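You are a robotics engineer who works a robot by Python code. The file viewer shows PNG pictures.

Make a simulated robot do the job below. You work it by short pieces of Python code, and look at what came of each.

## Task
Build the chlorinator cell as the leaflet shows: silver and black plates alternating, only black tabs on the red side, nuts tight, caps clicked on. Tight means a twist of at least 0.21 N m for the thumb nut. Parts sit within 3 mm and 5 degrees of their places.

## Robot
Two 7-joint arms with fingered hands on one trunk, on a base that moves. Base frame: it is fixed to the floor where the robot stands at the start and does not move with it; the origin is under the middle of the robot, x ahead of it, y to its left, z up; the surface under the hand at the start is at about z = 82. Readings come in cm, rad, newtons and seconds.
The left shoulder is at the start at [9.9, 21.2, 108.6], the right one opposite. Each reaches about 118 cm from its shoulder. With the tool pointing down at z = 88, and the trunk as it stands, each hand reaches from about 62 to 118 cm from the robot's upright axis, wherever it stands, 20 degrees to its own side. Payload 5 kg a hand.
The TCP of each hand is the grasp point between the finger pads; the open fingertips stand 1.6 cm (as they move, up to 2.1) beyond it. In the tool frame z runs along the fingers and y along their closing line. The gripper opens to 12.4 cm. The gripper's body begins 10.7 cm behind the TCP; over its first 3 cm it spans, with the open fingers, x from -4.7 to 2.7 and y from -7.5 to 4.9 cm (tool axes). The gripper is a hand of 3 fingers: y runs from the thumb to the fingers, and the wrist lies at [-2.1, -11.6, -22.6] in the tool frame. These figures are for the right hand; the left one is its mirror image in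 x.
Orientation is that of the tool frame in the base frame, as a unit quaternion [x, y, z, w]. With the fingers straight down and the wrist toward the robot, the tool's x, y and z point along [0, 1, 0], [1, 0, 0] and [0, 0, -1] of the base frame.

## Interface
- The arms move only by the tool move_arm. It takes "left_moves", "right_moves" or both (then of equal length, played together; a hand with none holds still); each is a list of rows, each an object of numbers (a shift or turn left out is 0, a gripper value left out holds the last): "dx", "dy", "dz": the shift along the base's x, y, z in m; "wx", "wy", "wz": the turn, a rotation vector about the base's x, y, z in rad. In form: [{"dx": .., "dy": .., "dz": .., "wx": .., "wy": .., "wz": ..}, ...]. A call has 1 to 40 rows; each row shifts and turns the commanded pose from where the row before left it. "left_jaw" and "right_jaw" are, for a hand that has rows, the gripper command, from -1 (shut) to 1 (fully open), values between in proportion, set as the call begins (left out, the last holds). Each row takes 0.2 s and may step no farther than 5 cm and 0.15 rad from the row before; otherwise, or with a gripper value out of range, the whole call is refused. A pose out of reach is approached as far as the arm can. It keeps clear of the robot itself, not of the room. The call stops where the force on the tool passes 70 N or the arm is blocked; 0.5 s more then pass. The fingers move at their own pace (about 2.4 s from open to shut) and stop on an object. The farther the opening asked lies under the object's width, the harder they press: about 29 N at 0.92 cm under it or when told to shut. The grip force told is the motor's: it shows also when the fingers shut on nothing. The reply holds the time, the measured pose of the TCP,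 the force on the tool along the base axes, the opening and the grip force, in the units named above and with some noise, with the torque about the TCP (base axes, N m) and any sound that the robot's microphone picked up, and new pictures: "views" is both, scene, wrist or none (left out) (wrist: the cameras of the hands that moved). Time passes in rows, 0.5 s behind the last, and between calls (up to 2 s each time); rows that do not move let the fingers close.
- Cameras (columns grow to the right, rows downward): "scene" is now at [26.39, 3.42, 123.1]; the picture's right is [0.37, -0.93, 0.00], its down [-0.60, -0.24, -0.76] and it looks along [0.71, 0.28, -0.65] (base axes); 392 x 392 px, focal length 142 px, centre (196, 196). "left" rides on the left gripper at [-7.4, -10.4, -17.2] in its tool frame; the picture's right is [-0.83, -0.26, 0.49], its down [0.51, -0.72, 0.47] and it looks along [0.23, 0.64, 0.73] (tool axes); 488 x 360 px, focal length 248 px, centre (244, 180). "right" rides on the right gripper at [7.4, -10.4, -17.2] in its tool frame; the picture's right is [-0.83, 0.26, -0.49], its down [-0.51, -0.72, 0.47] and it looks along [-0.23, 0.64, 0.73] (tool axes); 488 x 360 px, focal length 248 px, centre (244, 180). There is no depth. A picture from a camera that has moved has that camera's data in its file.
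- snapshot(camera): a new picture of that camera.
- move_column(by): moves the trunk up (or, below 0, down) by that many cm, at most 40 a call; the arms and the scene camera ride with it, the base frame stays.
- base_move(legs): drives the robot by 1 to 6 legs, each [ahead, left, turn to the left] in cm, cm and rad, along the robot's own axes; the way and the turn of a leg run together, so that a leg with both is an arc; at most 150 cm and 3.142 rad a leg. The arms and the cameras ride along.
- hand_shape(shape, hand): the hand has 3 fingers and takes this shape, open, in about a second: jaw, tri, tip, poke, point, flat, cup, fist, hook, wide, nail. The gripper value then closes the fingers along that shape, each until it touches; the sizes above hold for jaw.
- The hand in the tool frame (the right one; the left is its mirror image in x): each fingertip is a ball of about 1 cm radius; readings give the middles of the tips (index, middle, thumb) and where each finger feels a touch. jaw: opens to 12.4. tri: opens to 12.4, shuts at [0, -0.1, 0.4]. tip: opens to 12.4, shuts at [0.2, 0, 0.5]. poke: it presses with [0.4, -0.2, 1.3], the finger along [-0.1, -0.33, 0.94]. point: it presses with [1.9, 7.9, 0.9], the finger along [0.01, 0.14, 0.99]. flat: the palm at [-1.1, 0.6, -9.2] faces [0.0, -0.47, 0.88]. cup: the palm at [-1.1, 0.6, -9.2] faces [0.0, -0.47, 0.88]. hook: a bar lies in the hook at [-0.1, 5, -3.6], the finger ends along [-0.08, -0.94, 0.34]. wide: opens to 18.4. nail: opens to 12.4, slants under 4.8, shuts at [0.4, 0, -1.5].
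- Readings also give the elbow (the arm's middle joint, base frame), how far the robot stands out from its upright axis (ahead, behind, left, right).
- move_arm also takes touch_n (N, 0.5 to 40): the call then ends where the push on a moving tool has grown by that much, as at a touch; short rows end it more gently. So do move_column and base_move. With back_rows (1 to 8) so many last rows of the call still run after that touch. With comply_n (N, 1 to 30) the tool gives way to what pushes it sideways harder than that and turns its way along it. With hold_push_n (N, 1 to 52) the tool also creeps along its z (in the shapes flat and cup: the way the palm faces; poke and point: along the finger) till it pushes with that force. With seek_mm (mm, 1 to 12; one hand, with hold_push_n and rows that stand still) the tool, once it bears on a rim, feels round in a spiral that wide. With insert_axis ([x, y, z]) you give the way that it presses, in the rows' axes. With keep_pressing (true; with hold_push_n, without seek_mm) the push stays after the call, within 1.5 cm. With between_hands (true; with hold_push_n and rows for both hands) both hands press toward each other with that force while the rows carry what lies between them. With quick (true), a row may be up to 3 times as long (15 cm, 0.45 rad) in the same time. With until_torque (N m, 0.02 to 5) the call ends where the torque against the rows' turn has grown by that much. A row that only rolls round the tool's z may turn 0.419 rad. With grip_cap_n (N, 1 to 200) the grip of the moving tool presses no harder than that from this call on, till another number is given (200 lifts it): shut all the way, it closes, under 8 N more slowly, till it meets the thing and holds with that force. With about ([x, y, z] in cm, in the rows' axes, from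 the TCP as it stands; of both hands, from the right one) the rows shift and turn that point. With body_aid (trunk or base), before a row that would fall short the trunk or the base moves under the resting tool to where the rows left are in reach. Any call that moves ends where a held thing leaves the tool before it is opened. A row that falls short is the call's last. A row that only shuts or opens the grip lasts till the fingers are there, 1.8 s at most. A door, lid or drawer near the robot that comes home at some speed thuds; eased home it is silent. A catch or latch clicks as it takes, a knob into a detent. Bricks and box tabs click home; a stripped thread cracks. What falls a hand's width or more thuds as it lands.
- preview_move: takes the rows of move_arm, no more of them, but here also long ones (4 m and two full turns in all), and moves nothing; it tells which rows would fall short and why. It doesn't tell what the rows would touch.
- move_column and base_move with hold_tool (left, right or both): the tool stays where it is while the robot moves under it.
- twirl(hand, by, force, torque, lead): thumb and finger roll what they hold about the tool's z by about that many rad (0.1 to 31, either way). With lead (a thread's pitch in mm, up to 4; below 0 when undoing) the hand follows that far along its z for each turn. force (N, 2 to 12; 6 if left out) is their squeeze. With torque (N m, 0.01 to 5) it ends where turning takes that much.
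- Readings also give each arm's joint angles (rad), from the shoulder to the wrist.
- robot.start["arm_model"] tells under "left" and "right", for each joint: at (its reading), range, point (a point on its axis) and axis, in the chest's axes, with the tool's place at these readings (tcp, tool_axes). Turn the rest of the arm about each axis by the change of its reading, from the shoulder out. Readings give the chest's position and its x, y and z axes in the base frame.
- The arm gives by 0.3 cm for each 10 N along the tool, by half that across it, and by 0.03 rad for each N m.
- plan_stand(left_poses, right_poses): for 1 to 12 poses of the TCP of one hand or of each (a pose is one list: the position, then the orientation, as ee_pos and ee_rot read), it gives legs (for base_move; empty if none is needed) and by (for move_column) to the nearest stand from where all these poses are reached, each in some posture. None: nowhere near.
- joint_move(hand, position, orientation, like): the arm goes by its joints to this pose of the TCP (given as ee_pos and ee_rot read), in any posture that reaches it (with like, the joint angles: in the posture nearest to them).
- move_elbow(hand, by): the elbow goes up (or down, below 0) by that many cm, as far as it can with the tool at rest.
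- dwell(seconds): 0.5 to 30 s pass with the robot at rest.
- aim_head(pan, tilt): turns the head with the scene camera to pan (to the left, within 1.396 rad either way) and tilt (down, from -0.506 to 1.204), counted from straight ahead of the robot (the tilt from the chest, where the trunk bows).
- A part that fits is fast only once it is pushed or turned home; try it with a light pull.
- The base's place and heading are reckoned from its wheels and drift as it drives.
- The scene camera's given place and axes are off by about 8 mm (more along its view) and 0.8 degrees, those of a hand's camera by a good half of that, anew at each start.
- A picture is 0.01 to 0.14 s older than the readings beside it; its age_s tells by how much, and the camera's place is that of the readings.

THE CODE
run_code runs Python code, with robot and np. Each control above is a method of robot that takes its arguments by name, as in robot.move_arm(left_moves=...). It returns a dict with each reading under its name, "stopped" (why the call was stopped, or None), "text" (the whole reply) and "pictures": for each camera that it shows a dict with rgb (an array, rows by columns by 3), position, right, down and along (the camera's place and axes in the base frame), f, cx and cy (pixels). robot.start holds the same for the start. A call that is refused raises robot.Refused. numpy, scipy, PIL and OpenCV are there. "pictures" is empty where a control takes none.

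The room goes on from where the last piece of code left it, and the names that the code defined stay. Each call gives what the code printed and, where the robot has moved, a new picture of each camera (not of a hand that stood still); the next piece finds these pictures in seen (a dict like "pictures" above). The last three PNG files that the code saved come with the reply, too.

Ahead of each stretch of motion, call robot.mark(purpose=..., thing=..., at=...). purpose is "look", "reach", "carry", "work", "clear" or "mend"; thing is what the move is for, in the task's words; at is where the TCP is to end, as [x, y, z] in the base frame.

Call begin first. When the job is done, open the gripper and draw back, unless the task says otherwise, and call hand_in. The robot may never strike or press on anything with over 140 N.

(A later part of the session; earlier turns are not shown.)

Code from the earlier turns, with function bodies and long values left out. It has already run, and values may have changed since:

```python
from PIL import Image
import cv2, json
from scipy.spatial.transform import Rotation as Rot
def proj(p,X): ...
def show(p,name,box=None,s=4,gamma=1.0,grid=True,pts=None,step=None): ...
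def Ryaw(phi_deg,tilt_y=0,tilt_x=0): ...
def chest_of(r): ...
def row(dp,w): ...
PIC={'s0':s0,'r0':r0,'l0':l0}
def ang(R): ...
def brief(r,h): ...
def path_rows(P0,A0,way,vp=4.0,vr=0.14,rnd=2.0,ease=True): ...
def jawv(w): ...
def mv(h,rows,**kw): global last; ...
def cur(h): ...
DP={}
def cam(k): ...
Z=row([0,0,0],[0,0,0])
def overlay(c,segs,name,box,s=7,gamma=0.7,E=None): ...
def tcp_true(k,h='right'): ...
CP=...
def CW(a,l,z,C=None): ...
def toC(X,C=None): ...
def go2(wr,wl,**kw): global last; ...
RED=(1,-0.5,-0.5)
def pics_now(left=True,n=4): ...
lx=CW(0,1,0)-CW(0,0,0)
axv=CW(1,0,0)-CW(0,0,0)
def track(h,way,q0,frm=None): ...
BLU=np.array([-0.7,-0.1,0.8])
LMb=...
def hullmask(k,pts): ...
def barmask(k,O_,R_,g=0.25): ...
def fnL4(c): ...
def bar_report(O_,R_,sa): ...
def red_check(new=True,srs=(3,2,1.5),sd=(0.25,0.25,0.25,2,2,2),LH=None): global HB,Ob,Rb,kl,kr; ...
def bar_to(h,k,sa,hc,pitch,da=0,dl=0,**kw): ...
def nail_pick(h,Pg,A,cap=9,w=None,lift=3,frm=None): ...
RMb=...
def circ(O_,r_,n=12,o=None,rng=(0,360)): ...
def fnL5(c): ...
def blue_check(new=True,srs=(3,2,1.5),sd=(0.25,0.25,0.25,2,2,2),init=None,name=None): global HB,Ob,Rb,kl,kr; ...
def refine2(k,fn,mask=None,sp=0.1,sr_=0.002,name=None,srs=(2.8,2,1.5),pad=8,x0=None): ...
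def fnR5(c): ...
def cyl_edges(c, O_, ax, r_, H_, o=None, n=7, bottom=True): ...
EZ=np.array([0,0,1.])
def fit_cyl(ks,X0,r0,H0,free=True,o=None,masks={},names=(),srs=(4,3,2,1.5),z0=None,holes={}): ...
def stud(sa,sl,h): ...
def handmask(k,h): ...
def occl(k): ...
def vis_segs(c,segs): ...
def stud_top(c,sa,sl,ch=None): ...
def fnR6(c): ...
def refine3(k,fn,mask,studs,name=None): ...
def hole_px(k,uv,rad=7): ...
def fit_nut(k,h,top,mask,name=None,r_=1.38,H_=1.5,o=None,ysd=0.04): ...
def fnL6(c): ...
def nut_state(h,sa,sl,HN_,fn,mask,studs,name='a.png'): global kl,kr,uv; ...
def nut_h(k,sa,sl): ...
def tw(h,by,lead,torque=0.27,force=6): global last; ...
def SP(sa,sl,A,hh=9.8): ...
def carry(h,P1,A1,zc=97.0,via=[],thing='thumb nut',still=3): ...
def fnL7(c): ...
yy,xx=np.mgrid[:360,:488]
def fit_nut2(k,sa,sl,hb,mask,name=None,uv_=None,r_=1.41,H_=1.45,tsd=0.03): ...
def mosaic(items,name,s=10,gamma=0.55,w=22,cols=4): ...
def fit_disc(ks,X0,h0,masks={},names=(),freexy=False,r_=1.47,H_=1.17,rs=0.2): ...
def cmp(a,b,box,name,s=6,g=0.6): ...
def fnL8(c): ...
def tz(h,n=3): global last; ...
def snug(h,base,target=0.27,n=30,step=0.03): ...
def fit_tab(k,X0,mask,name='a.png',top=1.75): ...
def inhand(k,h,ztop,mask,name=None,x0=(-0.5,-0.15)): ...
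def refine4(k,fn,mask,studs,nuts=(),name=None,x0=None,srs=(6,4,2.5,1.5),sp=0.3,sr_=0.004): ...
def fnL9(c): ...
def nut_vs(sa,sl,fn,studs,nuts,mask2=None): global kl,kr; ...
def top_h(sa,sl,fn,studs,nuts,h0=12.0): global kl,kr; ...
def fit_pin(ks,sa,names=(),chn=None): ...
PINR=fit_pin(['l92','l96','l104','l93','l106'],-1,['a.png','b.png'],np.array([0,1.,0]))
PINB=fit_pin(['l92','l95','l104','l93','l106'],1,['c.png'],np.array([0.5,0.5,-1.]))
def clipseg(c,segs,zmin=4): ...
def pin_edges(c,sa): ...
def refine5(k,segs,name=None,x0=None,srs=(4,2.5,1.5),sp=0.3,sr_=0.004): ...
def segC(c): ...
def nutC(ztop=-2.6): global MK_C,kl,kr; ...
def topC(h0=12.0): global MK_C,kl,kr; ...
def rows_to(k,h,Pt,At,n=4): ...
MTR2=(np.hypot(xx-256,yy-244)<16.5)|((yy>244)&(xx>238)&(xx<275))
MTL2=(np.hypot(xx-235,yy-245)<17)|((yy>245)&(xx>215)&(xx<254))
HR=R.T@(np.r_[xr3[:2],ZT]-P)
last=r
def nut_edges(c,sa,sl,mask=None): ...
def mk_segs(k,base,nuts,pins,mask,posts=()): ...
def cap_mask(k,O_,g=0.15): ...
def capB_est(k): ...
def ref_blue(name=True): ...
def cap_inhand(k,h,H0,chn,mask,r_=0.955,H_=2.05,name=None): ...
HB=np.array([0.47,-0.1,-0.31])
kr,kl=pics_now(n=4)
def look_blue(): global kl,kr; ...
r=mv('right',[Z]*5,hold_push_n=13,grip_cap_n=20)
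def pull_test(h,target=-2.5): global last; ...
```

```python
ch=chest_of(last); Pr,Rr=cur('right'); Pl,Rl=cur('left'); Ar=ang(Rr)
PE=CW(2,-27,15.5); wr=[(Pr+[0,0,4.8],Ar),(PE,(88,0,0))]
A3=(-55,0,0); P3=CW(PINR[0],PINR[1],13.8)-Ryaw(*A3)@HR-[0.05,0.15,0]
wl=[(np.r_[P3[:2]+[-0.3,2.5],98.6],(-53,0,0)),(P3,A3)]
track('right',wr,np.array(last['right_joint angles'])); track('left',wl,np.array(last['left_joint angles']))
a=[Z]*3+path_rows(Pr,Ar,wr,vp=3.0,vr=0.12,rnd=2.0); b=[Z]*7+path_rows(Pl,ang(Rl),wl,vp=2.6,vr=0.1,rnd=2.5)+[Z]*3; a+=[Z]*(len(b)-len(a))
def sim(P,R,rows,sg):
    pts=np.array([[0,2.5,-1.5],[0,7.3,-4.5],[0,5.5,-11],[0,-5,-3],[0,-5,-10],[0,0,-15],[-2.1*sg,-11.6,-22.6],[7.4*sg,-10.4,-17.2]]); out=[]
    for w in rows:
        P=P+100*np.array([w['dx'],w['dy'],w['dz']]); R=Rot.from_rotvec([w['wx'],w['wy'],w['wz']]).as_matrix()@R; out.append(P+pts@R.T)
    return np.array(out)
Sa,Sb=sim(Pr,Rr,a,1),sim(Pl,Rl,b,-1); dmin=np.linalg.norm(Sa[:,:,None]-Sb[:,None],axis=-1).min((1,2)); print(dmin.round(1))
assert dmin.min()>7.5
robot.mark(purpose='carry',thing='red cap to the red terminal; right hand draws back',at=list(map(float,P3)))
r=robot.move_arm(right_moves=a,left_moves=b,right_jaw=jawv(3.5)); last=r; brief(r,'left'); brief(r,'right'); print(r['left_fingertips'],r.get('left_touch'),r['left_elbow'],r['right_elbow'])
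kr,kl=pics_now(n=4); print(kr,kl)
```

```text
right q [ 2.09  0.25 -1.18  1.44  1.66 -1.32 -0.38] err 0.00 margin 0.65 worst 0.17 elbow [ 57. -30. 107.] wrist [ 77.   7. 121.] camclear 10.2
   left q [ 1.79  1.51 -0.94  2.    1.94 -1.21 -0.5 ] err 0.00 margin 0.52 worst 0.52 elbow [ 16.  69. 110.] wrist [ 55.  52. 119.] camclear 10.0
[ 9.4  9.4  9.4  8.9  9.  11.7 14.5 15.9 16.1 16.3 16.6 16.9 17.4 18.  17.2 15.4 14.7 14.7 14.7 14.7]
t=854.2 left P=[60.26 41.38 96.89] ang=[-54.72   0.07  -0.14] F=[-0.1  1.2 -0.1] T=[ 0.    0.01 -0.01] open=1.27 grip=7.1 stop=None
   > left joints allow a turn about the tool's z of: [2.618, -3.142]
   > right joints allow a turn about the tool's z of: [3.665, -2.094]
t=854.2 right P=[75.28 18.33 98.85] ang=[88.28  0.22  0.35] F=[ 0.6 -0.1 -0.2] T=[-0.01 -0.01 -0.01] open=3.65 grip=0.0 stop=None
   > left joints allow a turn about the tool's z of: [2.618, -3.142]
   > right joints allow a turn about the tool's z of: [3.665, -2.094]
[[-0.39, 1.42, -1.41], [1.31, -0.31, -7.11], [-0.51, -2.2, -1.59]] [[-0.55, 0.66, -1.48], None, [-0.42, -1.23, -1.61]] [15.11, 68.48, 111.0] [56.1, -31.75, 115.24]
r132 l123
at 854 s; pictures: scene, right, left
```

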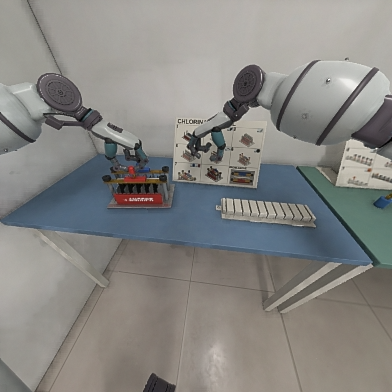

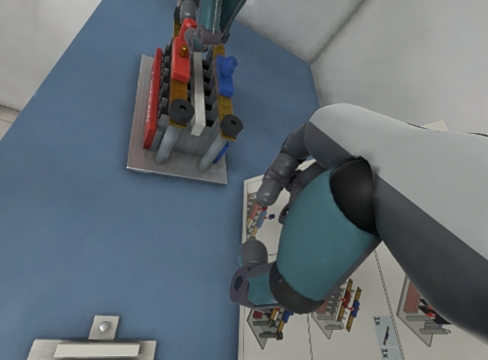

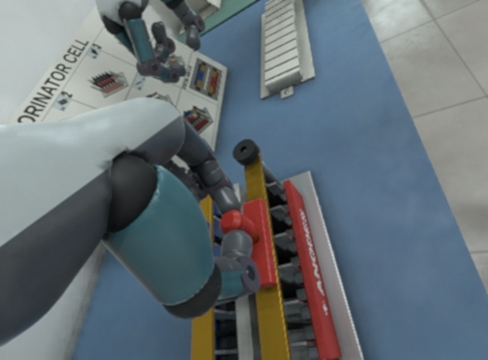

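```python
REDv=np.array(RED,float)
def block_edges(sa):
    x=PINR if sa<0 else PINB; return []
def ref_red(name=True):
    DP[kr]=DP.get('r'+str(int(kr[1:])-1),np.zeros(6)); DP[kl]=DP.get('l'+str(int(kl[1:])-1),np.zeros(6))
    refine5(kl,mk_segs(kl,['bN','rtoC','rRt','rRv','bRall','rti'],[(-1,-1)],[],LMb|MTL2),'b.png' if name else None,x0=DP[kl],srs=(6,4,2.5,1.5))
    P,R=tcp_true(kl,'left'); O_=P+R@HR
    refine5(kr,mk_segs(kr,['bN','bRall','rRt','rRv','rtoC'],[(1,-1),(-1,-1)],[],RMb,posts=[(1,-1,0.5,8),(-1,-1,0.5,8)]),'a.png' if name else None,x0=DP[kr],srs=(6,4,2.5,1.5))
    return O_
def two_views(O_,name='c.png'):
    ims=[]
    for k_,w in ((kl,30),(kr,24)):
        c=cam(k_); q=proj(c,O_).astype(int); overlay(c,[(A,B) for A,B,o in cyl_edges(c,O_,EZ,0.95,2.05,None,n=8)]+[(A,B,(0,255,255)) for A,B,o in pin_edges(c,-1)],'t.png',(q[0]-w,max(0,q[1]-w),q[0]+w,max(0,q[1]-w)+2*w),600//(2*w),0.65); im=np.array(Image.open('t.png')); ims.append(cv2.resize(im,(600,600)))
    Image.fromarray(np.hstack(ims)).save(name)
O_=ref_red(); MRC=MTL2|(xx>243)
O_=cap_inhand(kl,'left',HR,REDv,MRC,r_=0.975,H_=2.02); print(toC(O_)-[PINR[0],PINR[1],0]); two_views(O_)
import os; os.remove('t.png')
```

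```text
l123 dp [ 0.12  0.15  0.25 -0.1   0.08 -0.45] n 28 rms 0.17 [ 0.2 -0.3 -0.5  0.1  0.  -0.  -0.1 -0.   0.1 -0.1  0.1  0.1 -0.1  0.1 -0.2 -0.  -0.   0.   0.2  0.1 -0.   0.1 -0.2 -0.2  0.2 -0.3 -0.   0.1]
r132 dp [-0.19  0.16  0.04 -0.16  0.3  -0.4 ] n 36 rms 0.45 [ 0.4 -0.3  0.2 -0.2 -0.2  0.2  0.1  0.3 -0.   0.1  0.  -0.1 -0.2  0.1  0.  -0.4  0.1 -0.   0.1  0.3  1.2  1.1 -0.4  0.6  0.5  0.8 -0.   0.  -0.1
  0.2 -0.9  0.4  0.9  0.7 -0.4 -0.1]
l123 in hand [-0.42 -0.24]
[-0.14  0.01 13.89]
at 854 s; pictures: b.png, a.png, c.png
```

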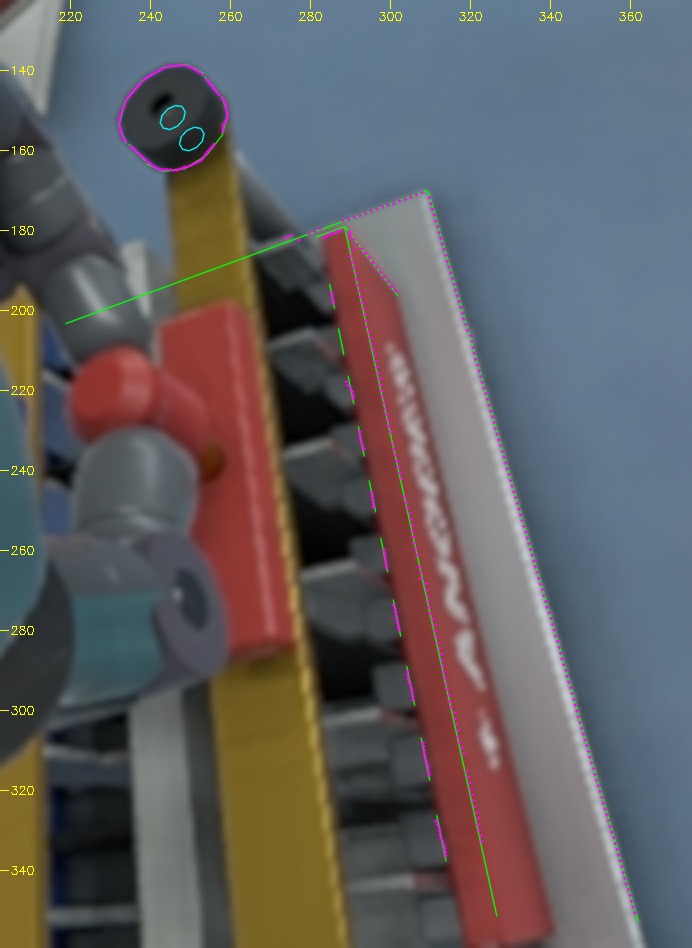

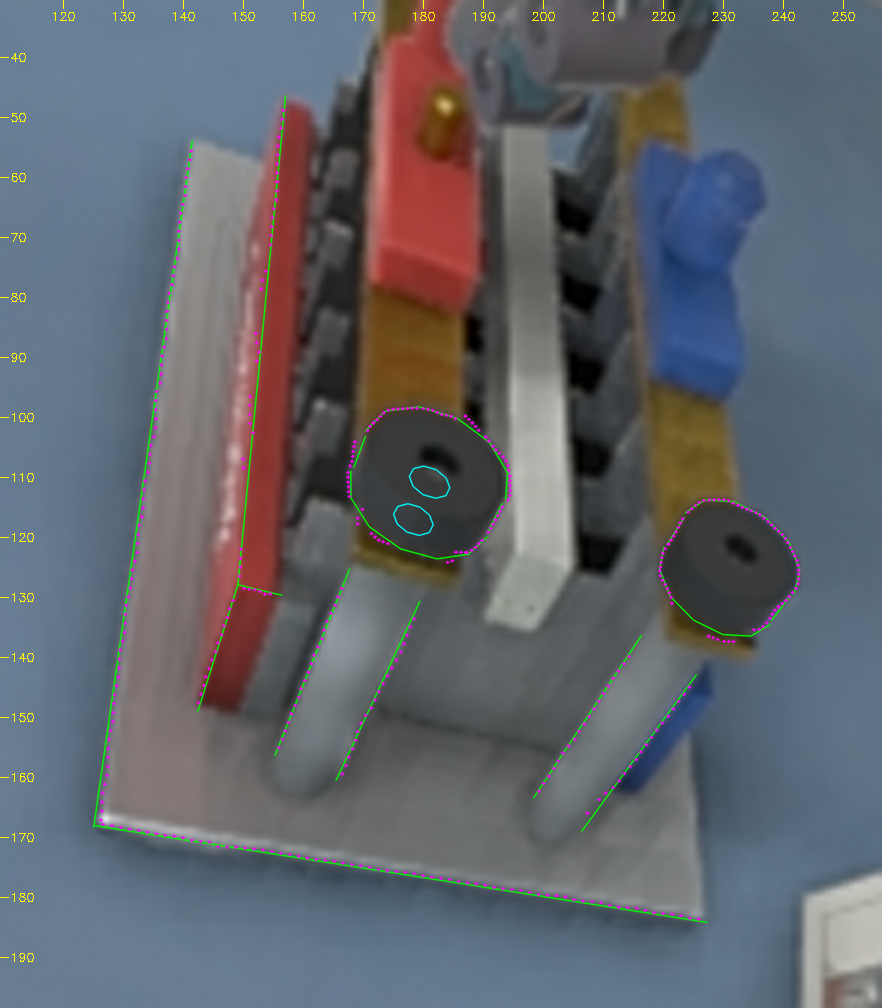

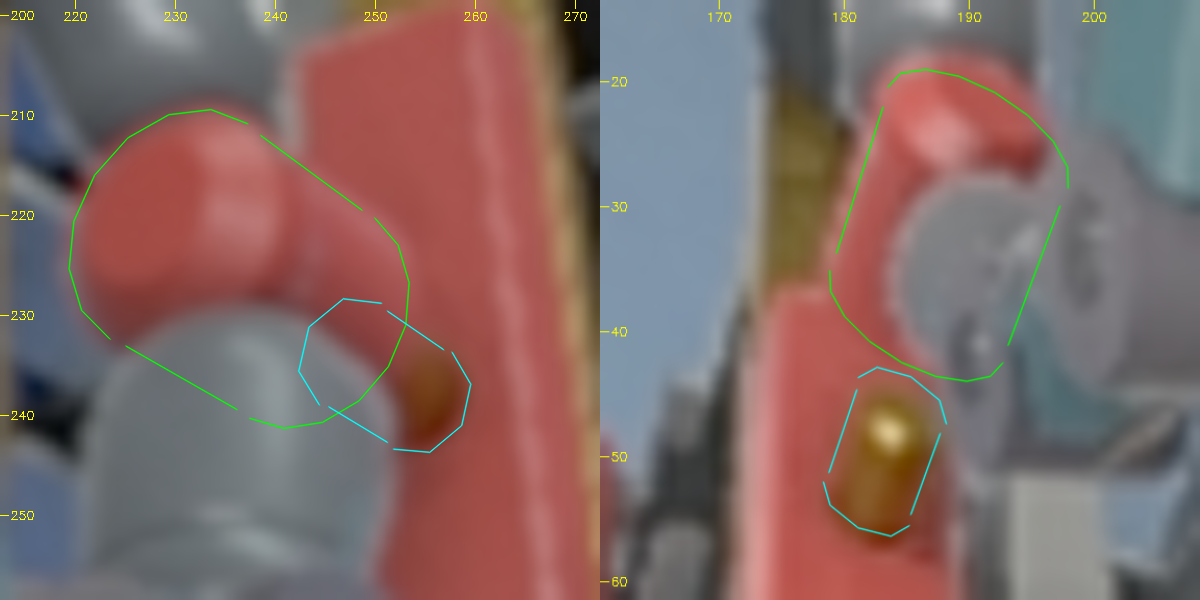

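```python
HR=np.array([-0.42,-0.24,-0.2]); d=0.2*axv+[0,0,-0.68]
r=mv('left',[row(d*[1,1,0.5],[0,0,0]),row(d*[0,0,0.5],[0,0,0])]+[Z]*3,grip_cap_n=14); print(r['left_fingertips'],r.get('left_touch'))
def look_red():
    global kr,kl
    kr,kl=pics_now(n=4); O_=ref_red(False); O_=cap_inhand(kl,'left',HR,REDv,MRC,r_=0.975,H_=2.02); print('cap bottom vs pin',toC(O_)-[PINR[0],PINR[1],0]); two_views(O_); os.remove('t.png'); return O_
O_=look_red()
```

```text
t=855.3 left P=[60.44 41.56 96.25] ang=[-54.72   0.07  -0.14] F=[ 0.4 -0.4  0. ] T=[ 0.   -0.02  0.01] open=1.26 grip=14.0 stop=None
   > left joints allow a turn about the tool's z of: [2.793, -3.142]
[[-0.65, 1.42, -1.46], [1.31, -0.31, -7.11], [-0.26, -2.06, -1.61]] [[-0.51, 0.7, -1.49], None, [-0.41, -1.18, -1.61]]
l124 dp [ 0.14  0.28  0.07 -0.13  0.08 -0.43] n 29 rms 0.19 [ 0.1 -0.3 -0.6  0.1 -0.   0.2  0.3  0.1  0.  -0.1  0.   0.1  0.  -0.1  0.  -0.2  0.  -0.1  0.   0.1  0.1 -0.2  0.1 -0.2 -0.3  0.  -0.3  0.1  0.2]
r133 dp [-0.2   0.14  0.04 -0.17  0.24 -0.38] n 36 rms 0.43 [ 0.3 -0.2  0.3 -0.2 -0.2  0.2  0.   0.2 -0.   0.1  0.  -0.  -0.   0.1 -0.  -0.4  0.1 -0.1  0.1  0.1  1.2  1.3 -0.2  0.5  0.4  0.6 -0.1 -0.   0.
  0.1 -0.9  0.5  0.4  0.9 -0.4  0. ]
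l124 in hand [-0.41 -0.21]
cap bottom vs pin [ 0.06  0.06 13.19]
at 855 s; pictures: scene, left, c.png
```

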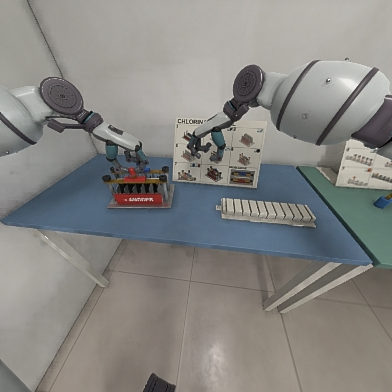

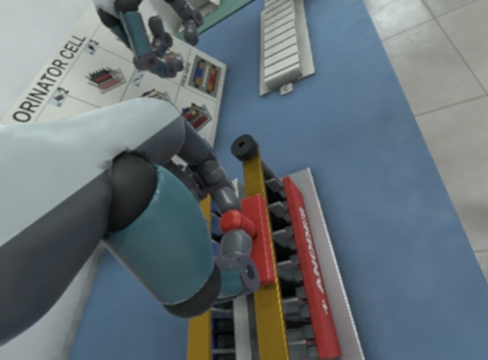

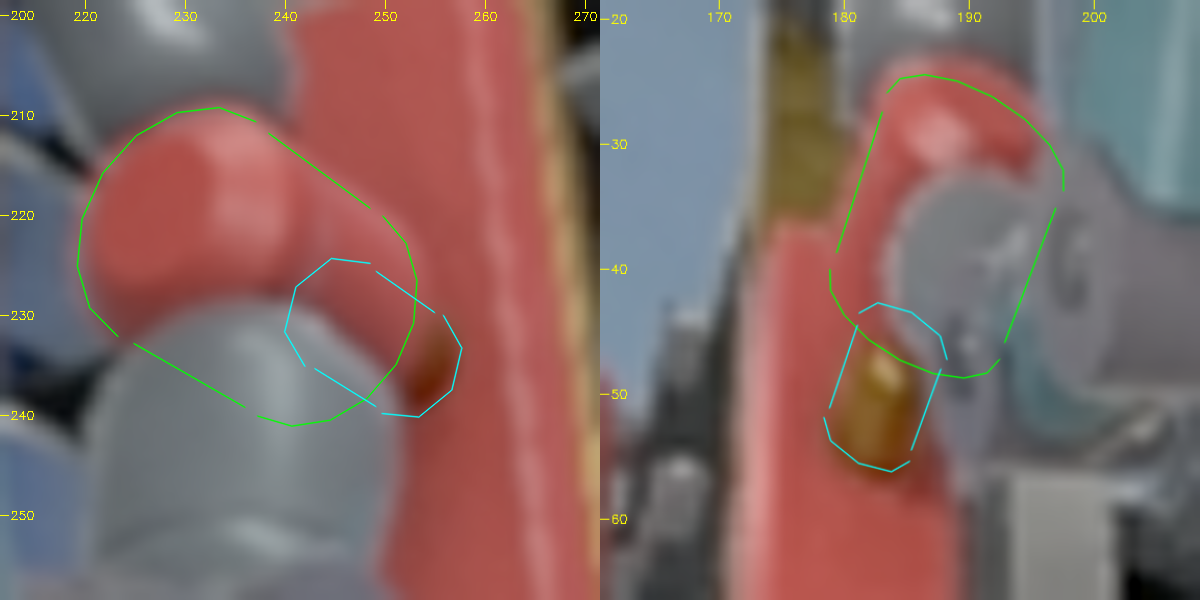

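```python
r=mv('left',[row(-0.04*lx+[0,0,-0.15],[0,0,0])]+[row([0,0,-0.15],[0,0,0])]*11,touch_n=4); print(r['left_fingertips'],r.get('left_touch'))
O_=look_red()
```

```text
t=858.0 left P=[60.54 41.31 94.46] ang=[-54.72   0.07  -0.14] F=[ 0.7 -1.7  1.6] T=[-0.01 -0.04  0.01] open=1.25 grip=13.2 stop=None
   > left joints allow a turn about the tool's z of: [2.793, -3.142]
[[-0.65, 1.42, -1.46], [1.31, -0.31, -7.11], [-0.26, -2.06, -1.61]] [[-0.45, 0.82, -1.39], None, [-0.4, -1.22, -1.59]]
l125 dp [ 0.07  0.12  0.11  0.05  0.19 -0.36] n 29 rms 0.16 [ 0.1 -0.1 -0.5  0.2 -0.   0.1  0.   0.1  0.1 -0.  -0.   0.1 -0.1  0.  -0.1 -0.2 -0.  -0.   0.   0.1  0.2 -0.1  0.1 -0.4 -0.2  0.  -0.1  0.1  0.3]
r134 dp [-0.16  0.22  0.07 -0.29  0.33 -0.41] n 36 rms 0.43 [ 0.3 -0.3  0.2 -0.1 -0.2  0.   0.1  0.2 -0.   0.1  0.  -0.  -0.1  0.1  0.  -0.5  0.1 -0.1  0.1  0.5  1.2  1.2 -0.2  0.6  0.6  1.  -0.  -0.  -0.
  0.1 -0.8  0.3  0.2  0.7 -0.4 -0. ]
l125 in hand [-0.41 -0.21]
cap bottom vs pin [ 0.05 -0.09 11.49]
at 858 s; pictures: scene, left, c.png
```

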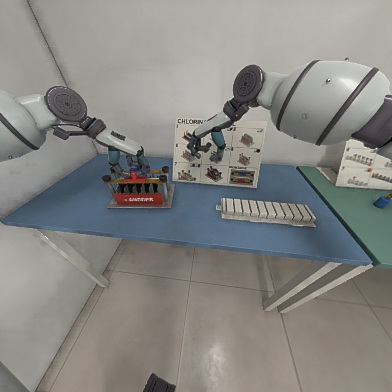

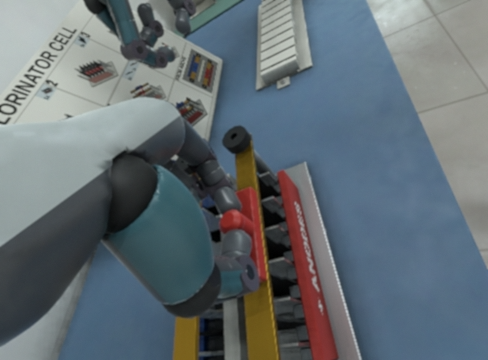

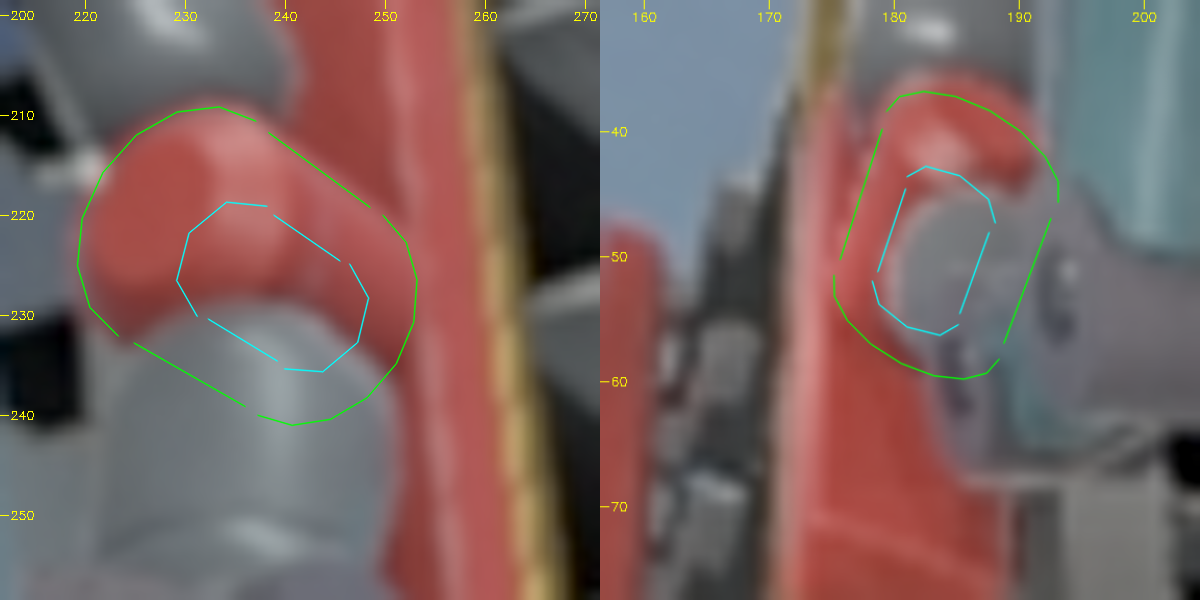

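```python
robot.mark(purpose='work',thing='red cap',at=list(map(float,cur('left')[0]-[0,0,0.15])))
r=mv('left',[Z]*6,hold_push_n=13,grip_cap_n=20); print(r['left_fingertips'],r.get('left_touch'),r['left_mean force'],r.get('heard'))
if r.get('heard'): pull_test('left')
O_=look_red()
```

```text
t=859.4 left P=[60.61 41.37 94.32] ang=[-54.83   0.26  -0.32] F=[ 1.6  1.1 12.3] T=[-0.04  0.04 -0.02] open=1.34 grip=20.4 stop=None
   > left joints allow a turn about the tool's z of: [2.793, -3.142]
   > heard: snap
[[-0.65, 1.42, -1.46], [1.31, -0.31, -7.11], [-0.32, -2.0, -1.72]] [[-0.34, 0.69, -1.3], None, [-0.41, -1.15, -1.53]] [1.27, 0.87, 10.03] snap
now 12.53 94.32
t=863.1 left P=[60.64 41.29 94.53] ang=[-54.83   0.11  -0.03] F=[-0.2 -0.8 -4.8] T=[-0.04 -0.06  0.05] open=1.18 grip=20.2 stop=None
   > left joints allow a turn about the tool's z of: [2.793, -3.142]
pull [0.87, -1.19, -4.68] rose 0.22000000000001307 None [[-0.51, 0.87, -1.36], None, [-0.38, -1.22, -1.56]]
l126 dp [ 0.07  0.15  0.09 -0.02  0.16 -0.37] n 29 rms 0.19 [ 0.1 -0.2 -0.6  0.1 -0.  -0.   0.   0.1  0.3  0.1  0.   0.1 -0.1  0.1 -0.2 -0.2 -0.  -0.1  0.   0.1  0.2 -0.1  0.2 -0.2 -0.3 -0.1 -0.2  0.4  0.1]
r135 dp [-0.16  0.13  0.08 -0.26  0.24 -0.4 ] n 36 rms 0.44 [ 0.3 -0.3  0.2 -0.2 -0.2  0.1  0.1  0.2 -0.   0.1  0.1 -0.  -0.1  0.1  0.1 -0.3  0.1 -0.   0.   0.7  1.1  1.2 -0.2  0.6  0.3  0.7 -0.1 -0.1  0.1
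  0.1 -1.1  0.2  0.2  0.8 -0.4  0.1]
l126 in hand [-0.46 -0.22]
cap bottom vs pin [ 0.06 -0.12 11.55]
at 864 s; pictures: scene, c.png
```

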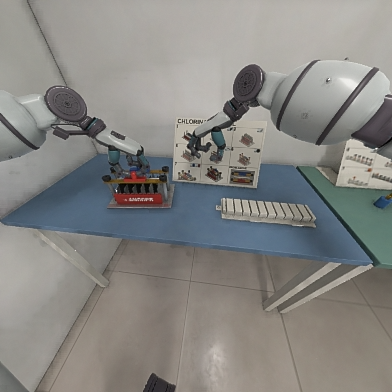

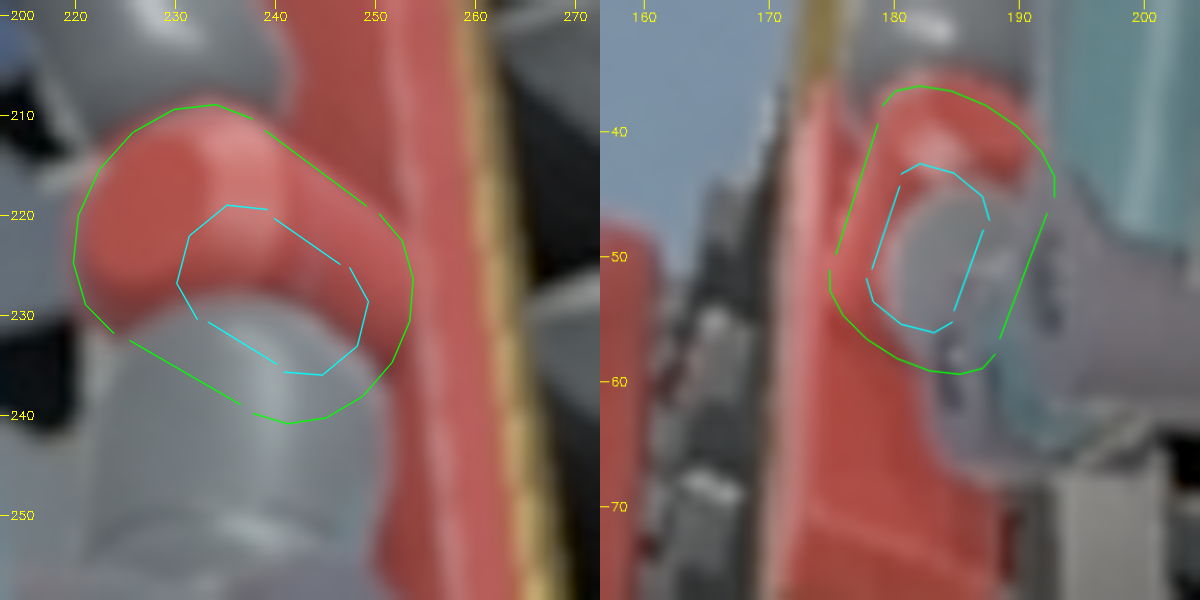

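```python
ch=chest_of(last); Pl,Rl=cur('left'); Al=ang(Rl); PF=np.array([57,66,103.]); AF=(-32,0,0)
track('left',[(Pl+[0,0,6],Al),(PF,AF)],np.array(last['left_joint angles']))
robot.mark(purpose='clear',thing='finished chlorinator cell',at=list(map(float,PF)))
r=mv('left',[Z]*3+[row([0,0,z_],[0,0,0]) for z_ in (0.8,1.6,2,2)],jaw=jawv(3.6)); print(r.get('left_touch'))
Pr,Rr=cur('right')
r=go2([(Pr+[-2,-6,3],(88,0,0))],[(PF,AF)],left_jaw=1,right_jaw=1,vp=2.6,vr=0.1)
kr,kl=pics_now(n=5); sc=robot.snapshot(camera='scene')['pictures']['scene']
show(PIC[kl],'a.png',(240,0,460,240),s=5,gamma=0.7,grid=False); show(PIC[kr],'b.png',(110,0,280,190),s=6,gamma=0.7,grid=False); show(sc,'c.png',(90,110,280,230),s=6,gamma=0.8,grid=False)
```

```text
left q [ 1.83  1.73 -0.94  1.67  2.01 -1.3  -0.6 ] err 0.00 margin 0.71 worst 0.51 elbow [  6.  69. 114.] wrist [ 48.  74. 126.] camclear 9.4
t=867.0 left P=[ 60.48  41.29 101.07] ang=[-54.83   0.22  -0.07] F=[ 0.3 -0.5 -0.6] T=[ 0.02 -0.01 -0.02] open=3.63 grip=0.1 stop=None
   > left joints allow a turn about the tool's z of: [2.269, -2.443]
None
t=869.9 right P=[ 73.4   12.51 101.89] ang=[87.82 -0.    0.11] F=[-0.3 -0.8 -0.2] T=[-0.02  0.01 -0.01] open=11.2 grip=0.1 stop=None
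   > left joints allow a turn about the tool's z of: [1.222, -1.92]
   > right joints allow a turn about the tool's z of: [3.84, -2.269]
t=869.9 left P=[ 56.98  66.15 103.17] ang=[-32.26  -0.11  -0.2 ] F=[-0.1  0.5  0.3] T=[-0.01  0.04  0.02] open=12.39 grip=0.1 stop=None
   > left joints allow a turn about the tool's z of: [1.222, -1.92]
   > right joints allow a turn about the tool's z of: [3.84, -2.269]
at 875 s; pictures: scene, right, left, a.png, b.png, c.png
```

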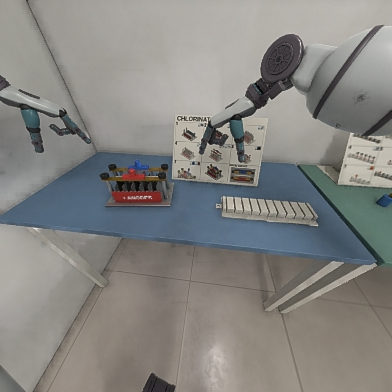

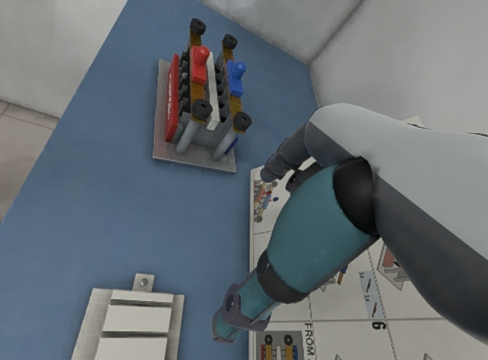

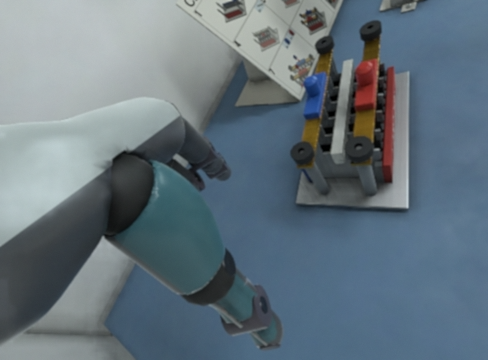

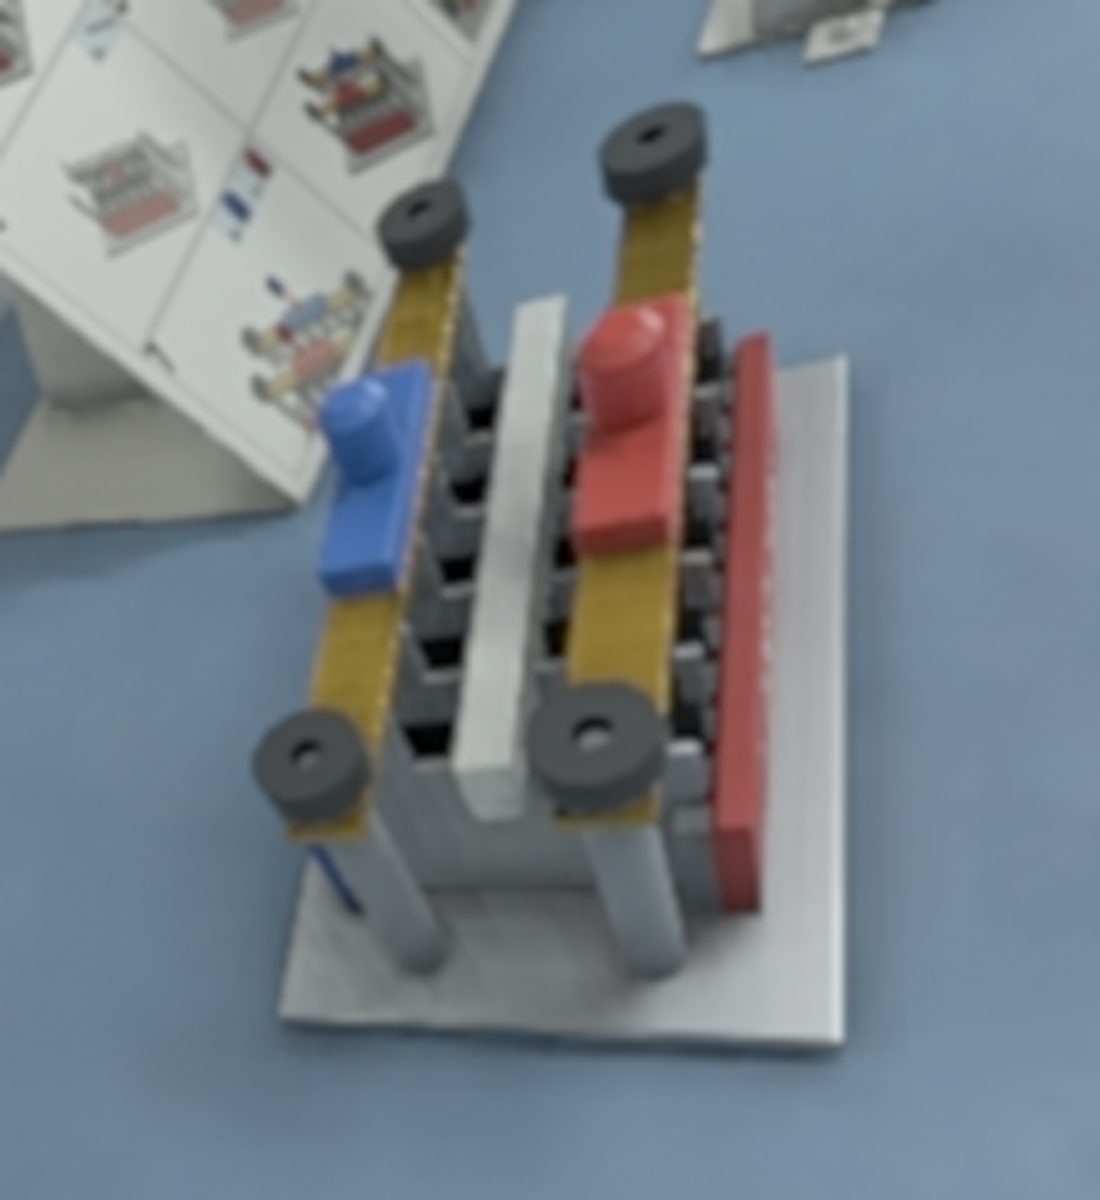

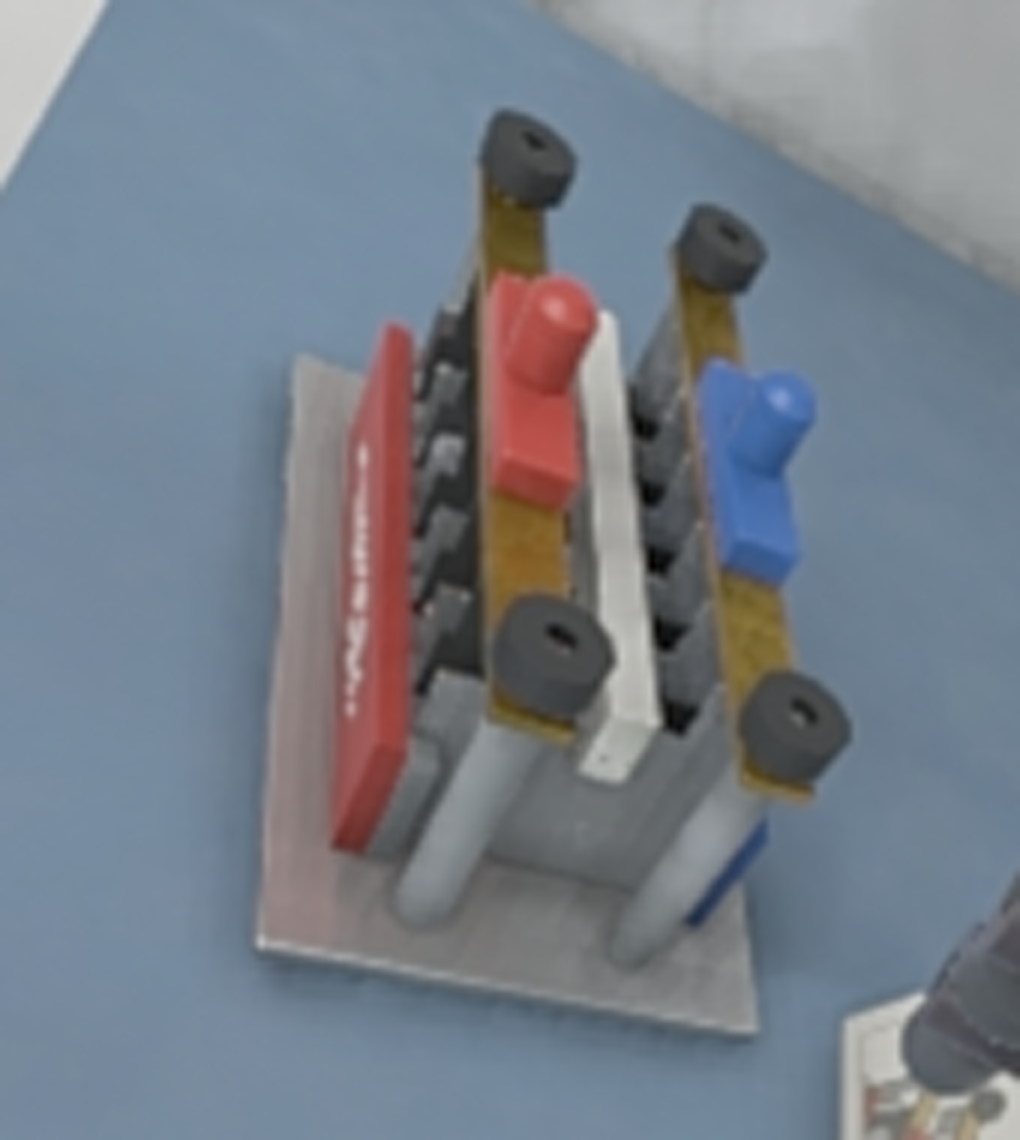

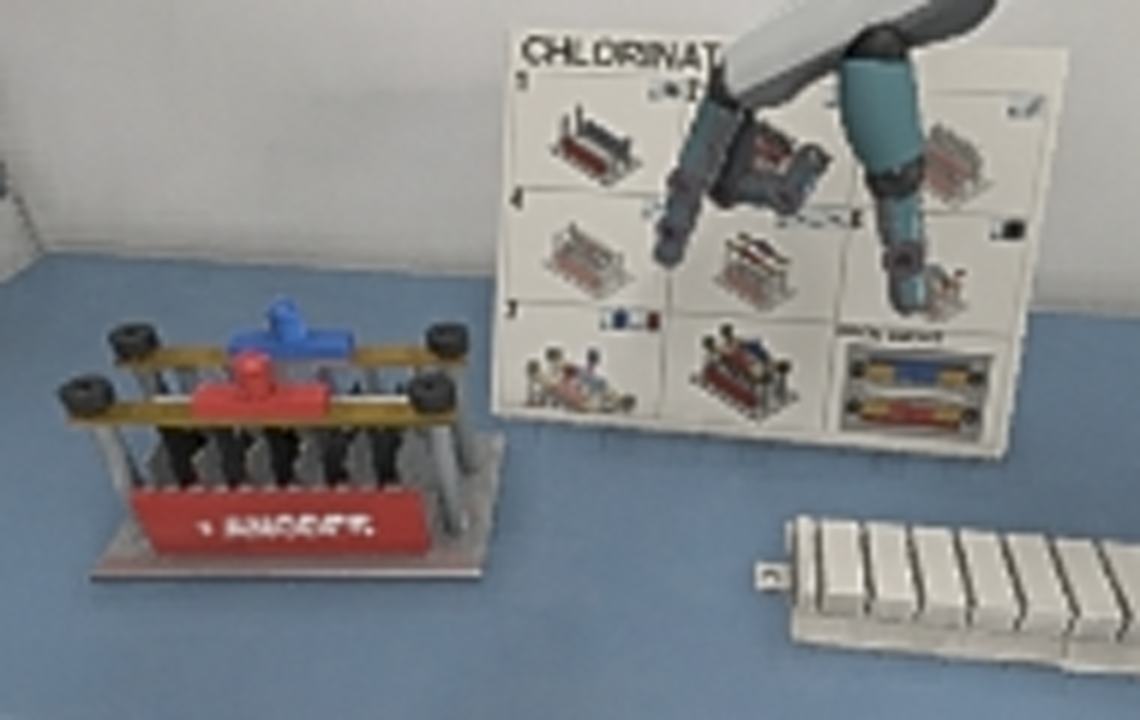

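```python
DP[kr]=DP['r135']; DP[kl]=DP['l122']; NM=np.zeros((360,488),bool)
refine5(kr,mk_segs(kr,['bN','bRall','rRt','rRv','rtoC'],[],[],NM,posts=[(1,-1,0.5,8),(-1,-1,0.5,8)]),None,x0=DP[kr],srs=(6,4,2.5,1.5))
refine5(kl,mk_segs(kl,['bN','bLL','rLt','rtoC'],[],[],NM,posts=[(1,1,0.5,8),(-1,1,0.5,7)]),None,x0=DP[kl],srs=(6,4,2.5,1.5))
for sa in (-1,1):
    for sl in (-1,1): fit_disc([kr,kl],stud(sa,sl,11),CP['z0']+11.85,r_=1.44,H_=1.14,rs=0.02)
segs=lambda c:[(A,B) for x in (PINR,PINB) for A,B,o in cyl_edges(c,CW(x[0],x[1],11.5),EZ,0.95,2.05,None,n=8)]+[(CW(i*0.8,-9.0,8.42),CW(i*0.8,9.0,8.42),(255,255,0)) for i in (-1,1)]
overlay(cam(kl),segs(cam(kl)),'a.png',(290,40,400,175),8,0.7); overlay(cam(kr),segs(cam(kr)),'b.png',(175,30,265,140),9,0.7)
```

```text
r136 dp [-0.13  0.16  0.24 -0.07  0.27 -0.4 ] n 9 rms 0.17 [ 0.2 -0.2  0.3 -0.2 -0.1  0.1  0.1 -0.   0. ]
l127 dp [ 0.37  0.22  0.03 -0.03  0.21 -0.36] n 8 rms 0.35 [ 0.3  0.   0.  -0.5  0.3 -0.6  0.4 -0.3]
['r136', 'l127'] xy [64.16 31.56] top z 94.97 h 11.79 above table 12.68 r,H [1.42 1.13] rms 0.39 n 138
['r136', 'l127'] xy [56.01 51.05] top z 94.96 h 11.78 above table 12.67 r,H [1.48 1.16] rms 0.65 n 145
['r136', 'l127'] xy [70.42 34.2 ] top z 94.92 h 11.74 above table 12.63 r,H [1.41 1.15] rms 0.39 n 129
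['r136', 'l127'] xy [62.25 53.66] top z 94.98 h 11.80 above table 12.69 r,H [1.42 1.13] rms 0.34 n 130
at 875 s; pictures: a.png, b.png
```

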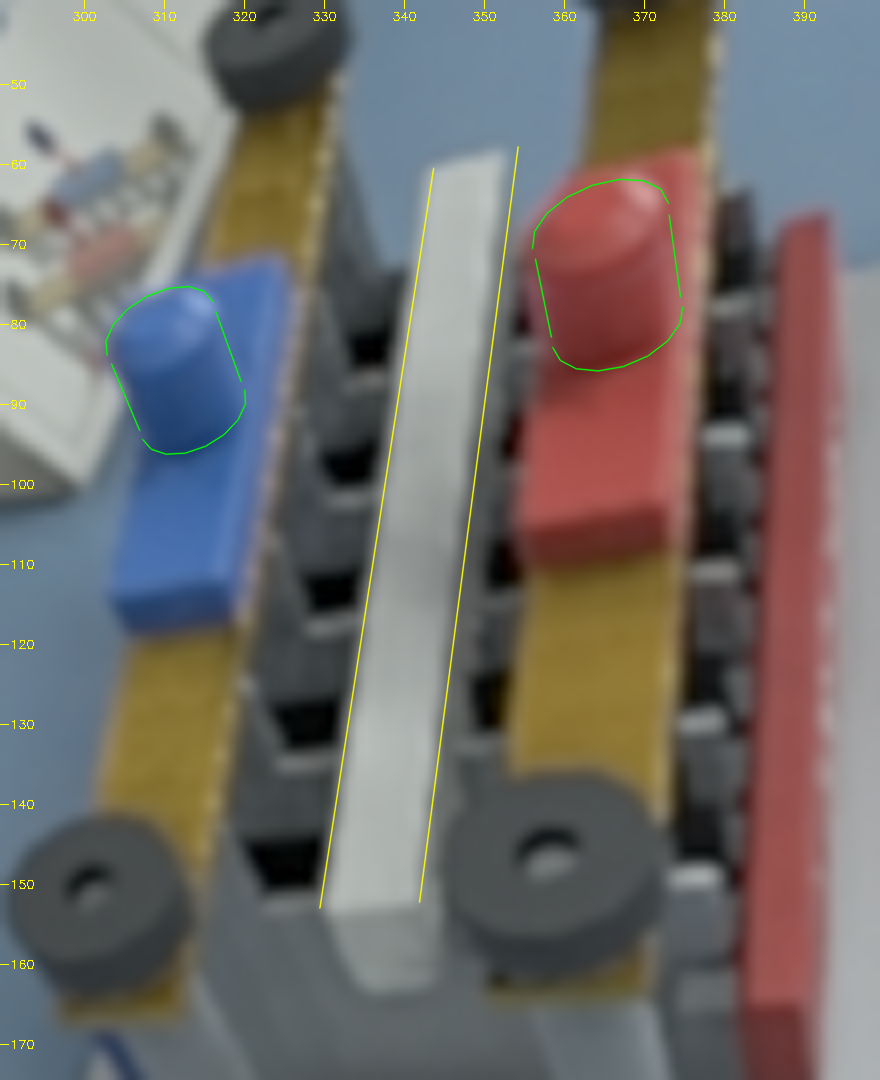

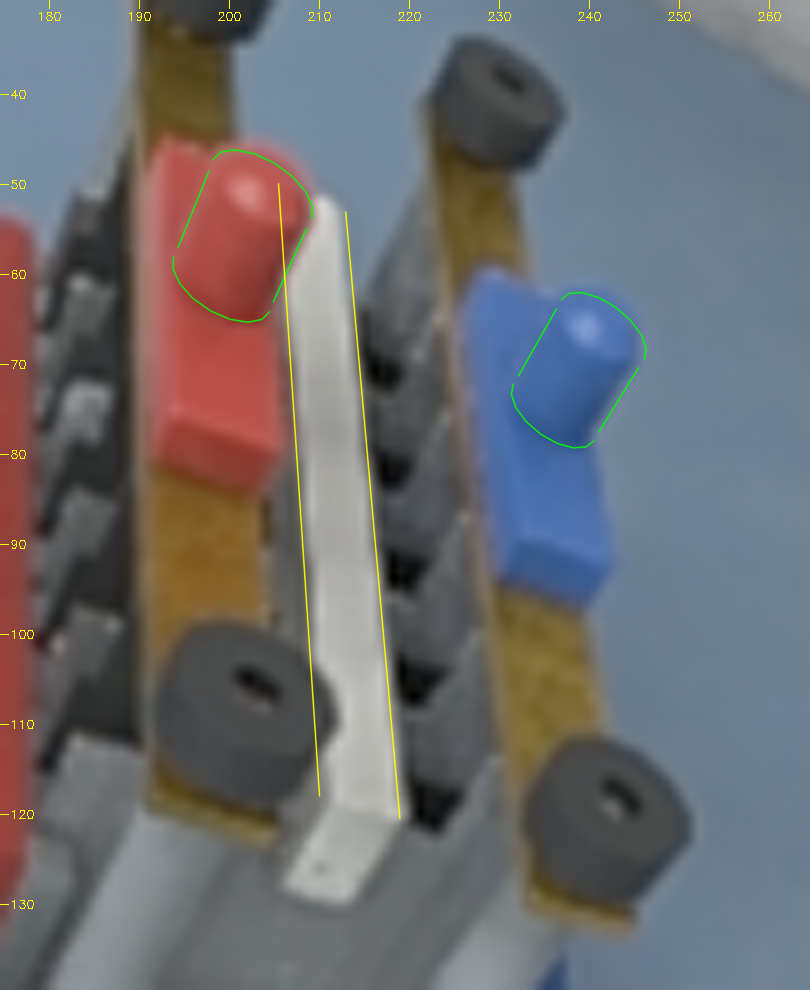

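Request:
hand_in()

```text
Handed in.
```

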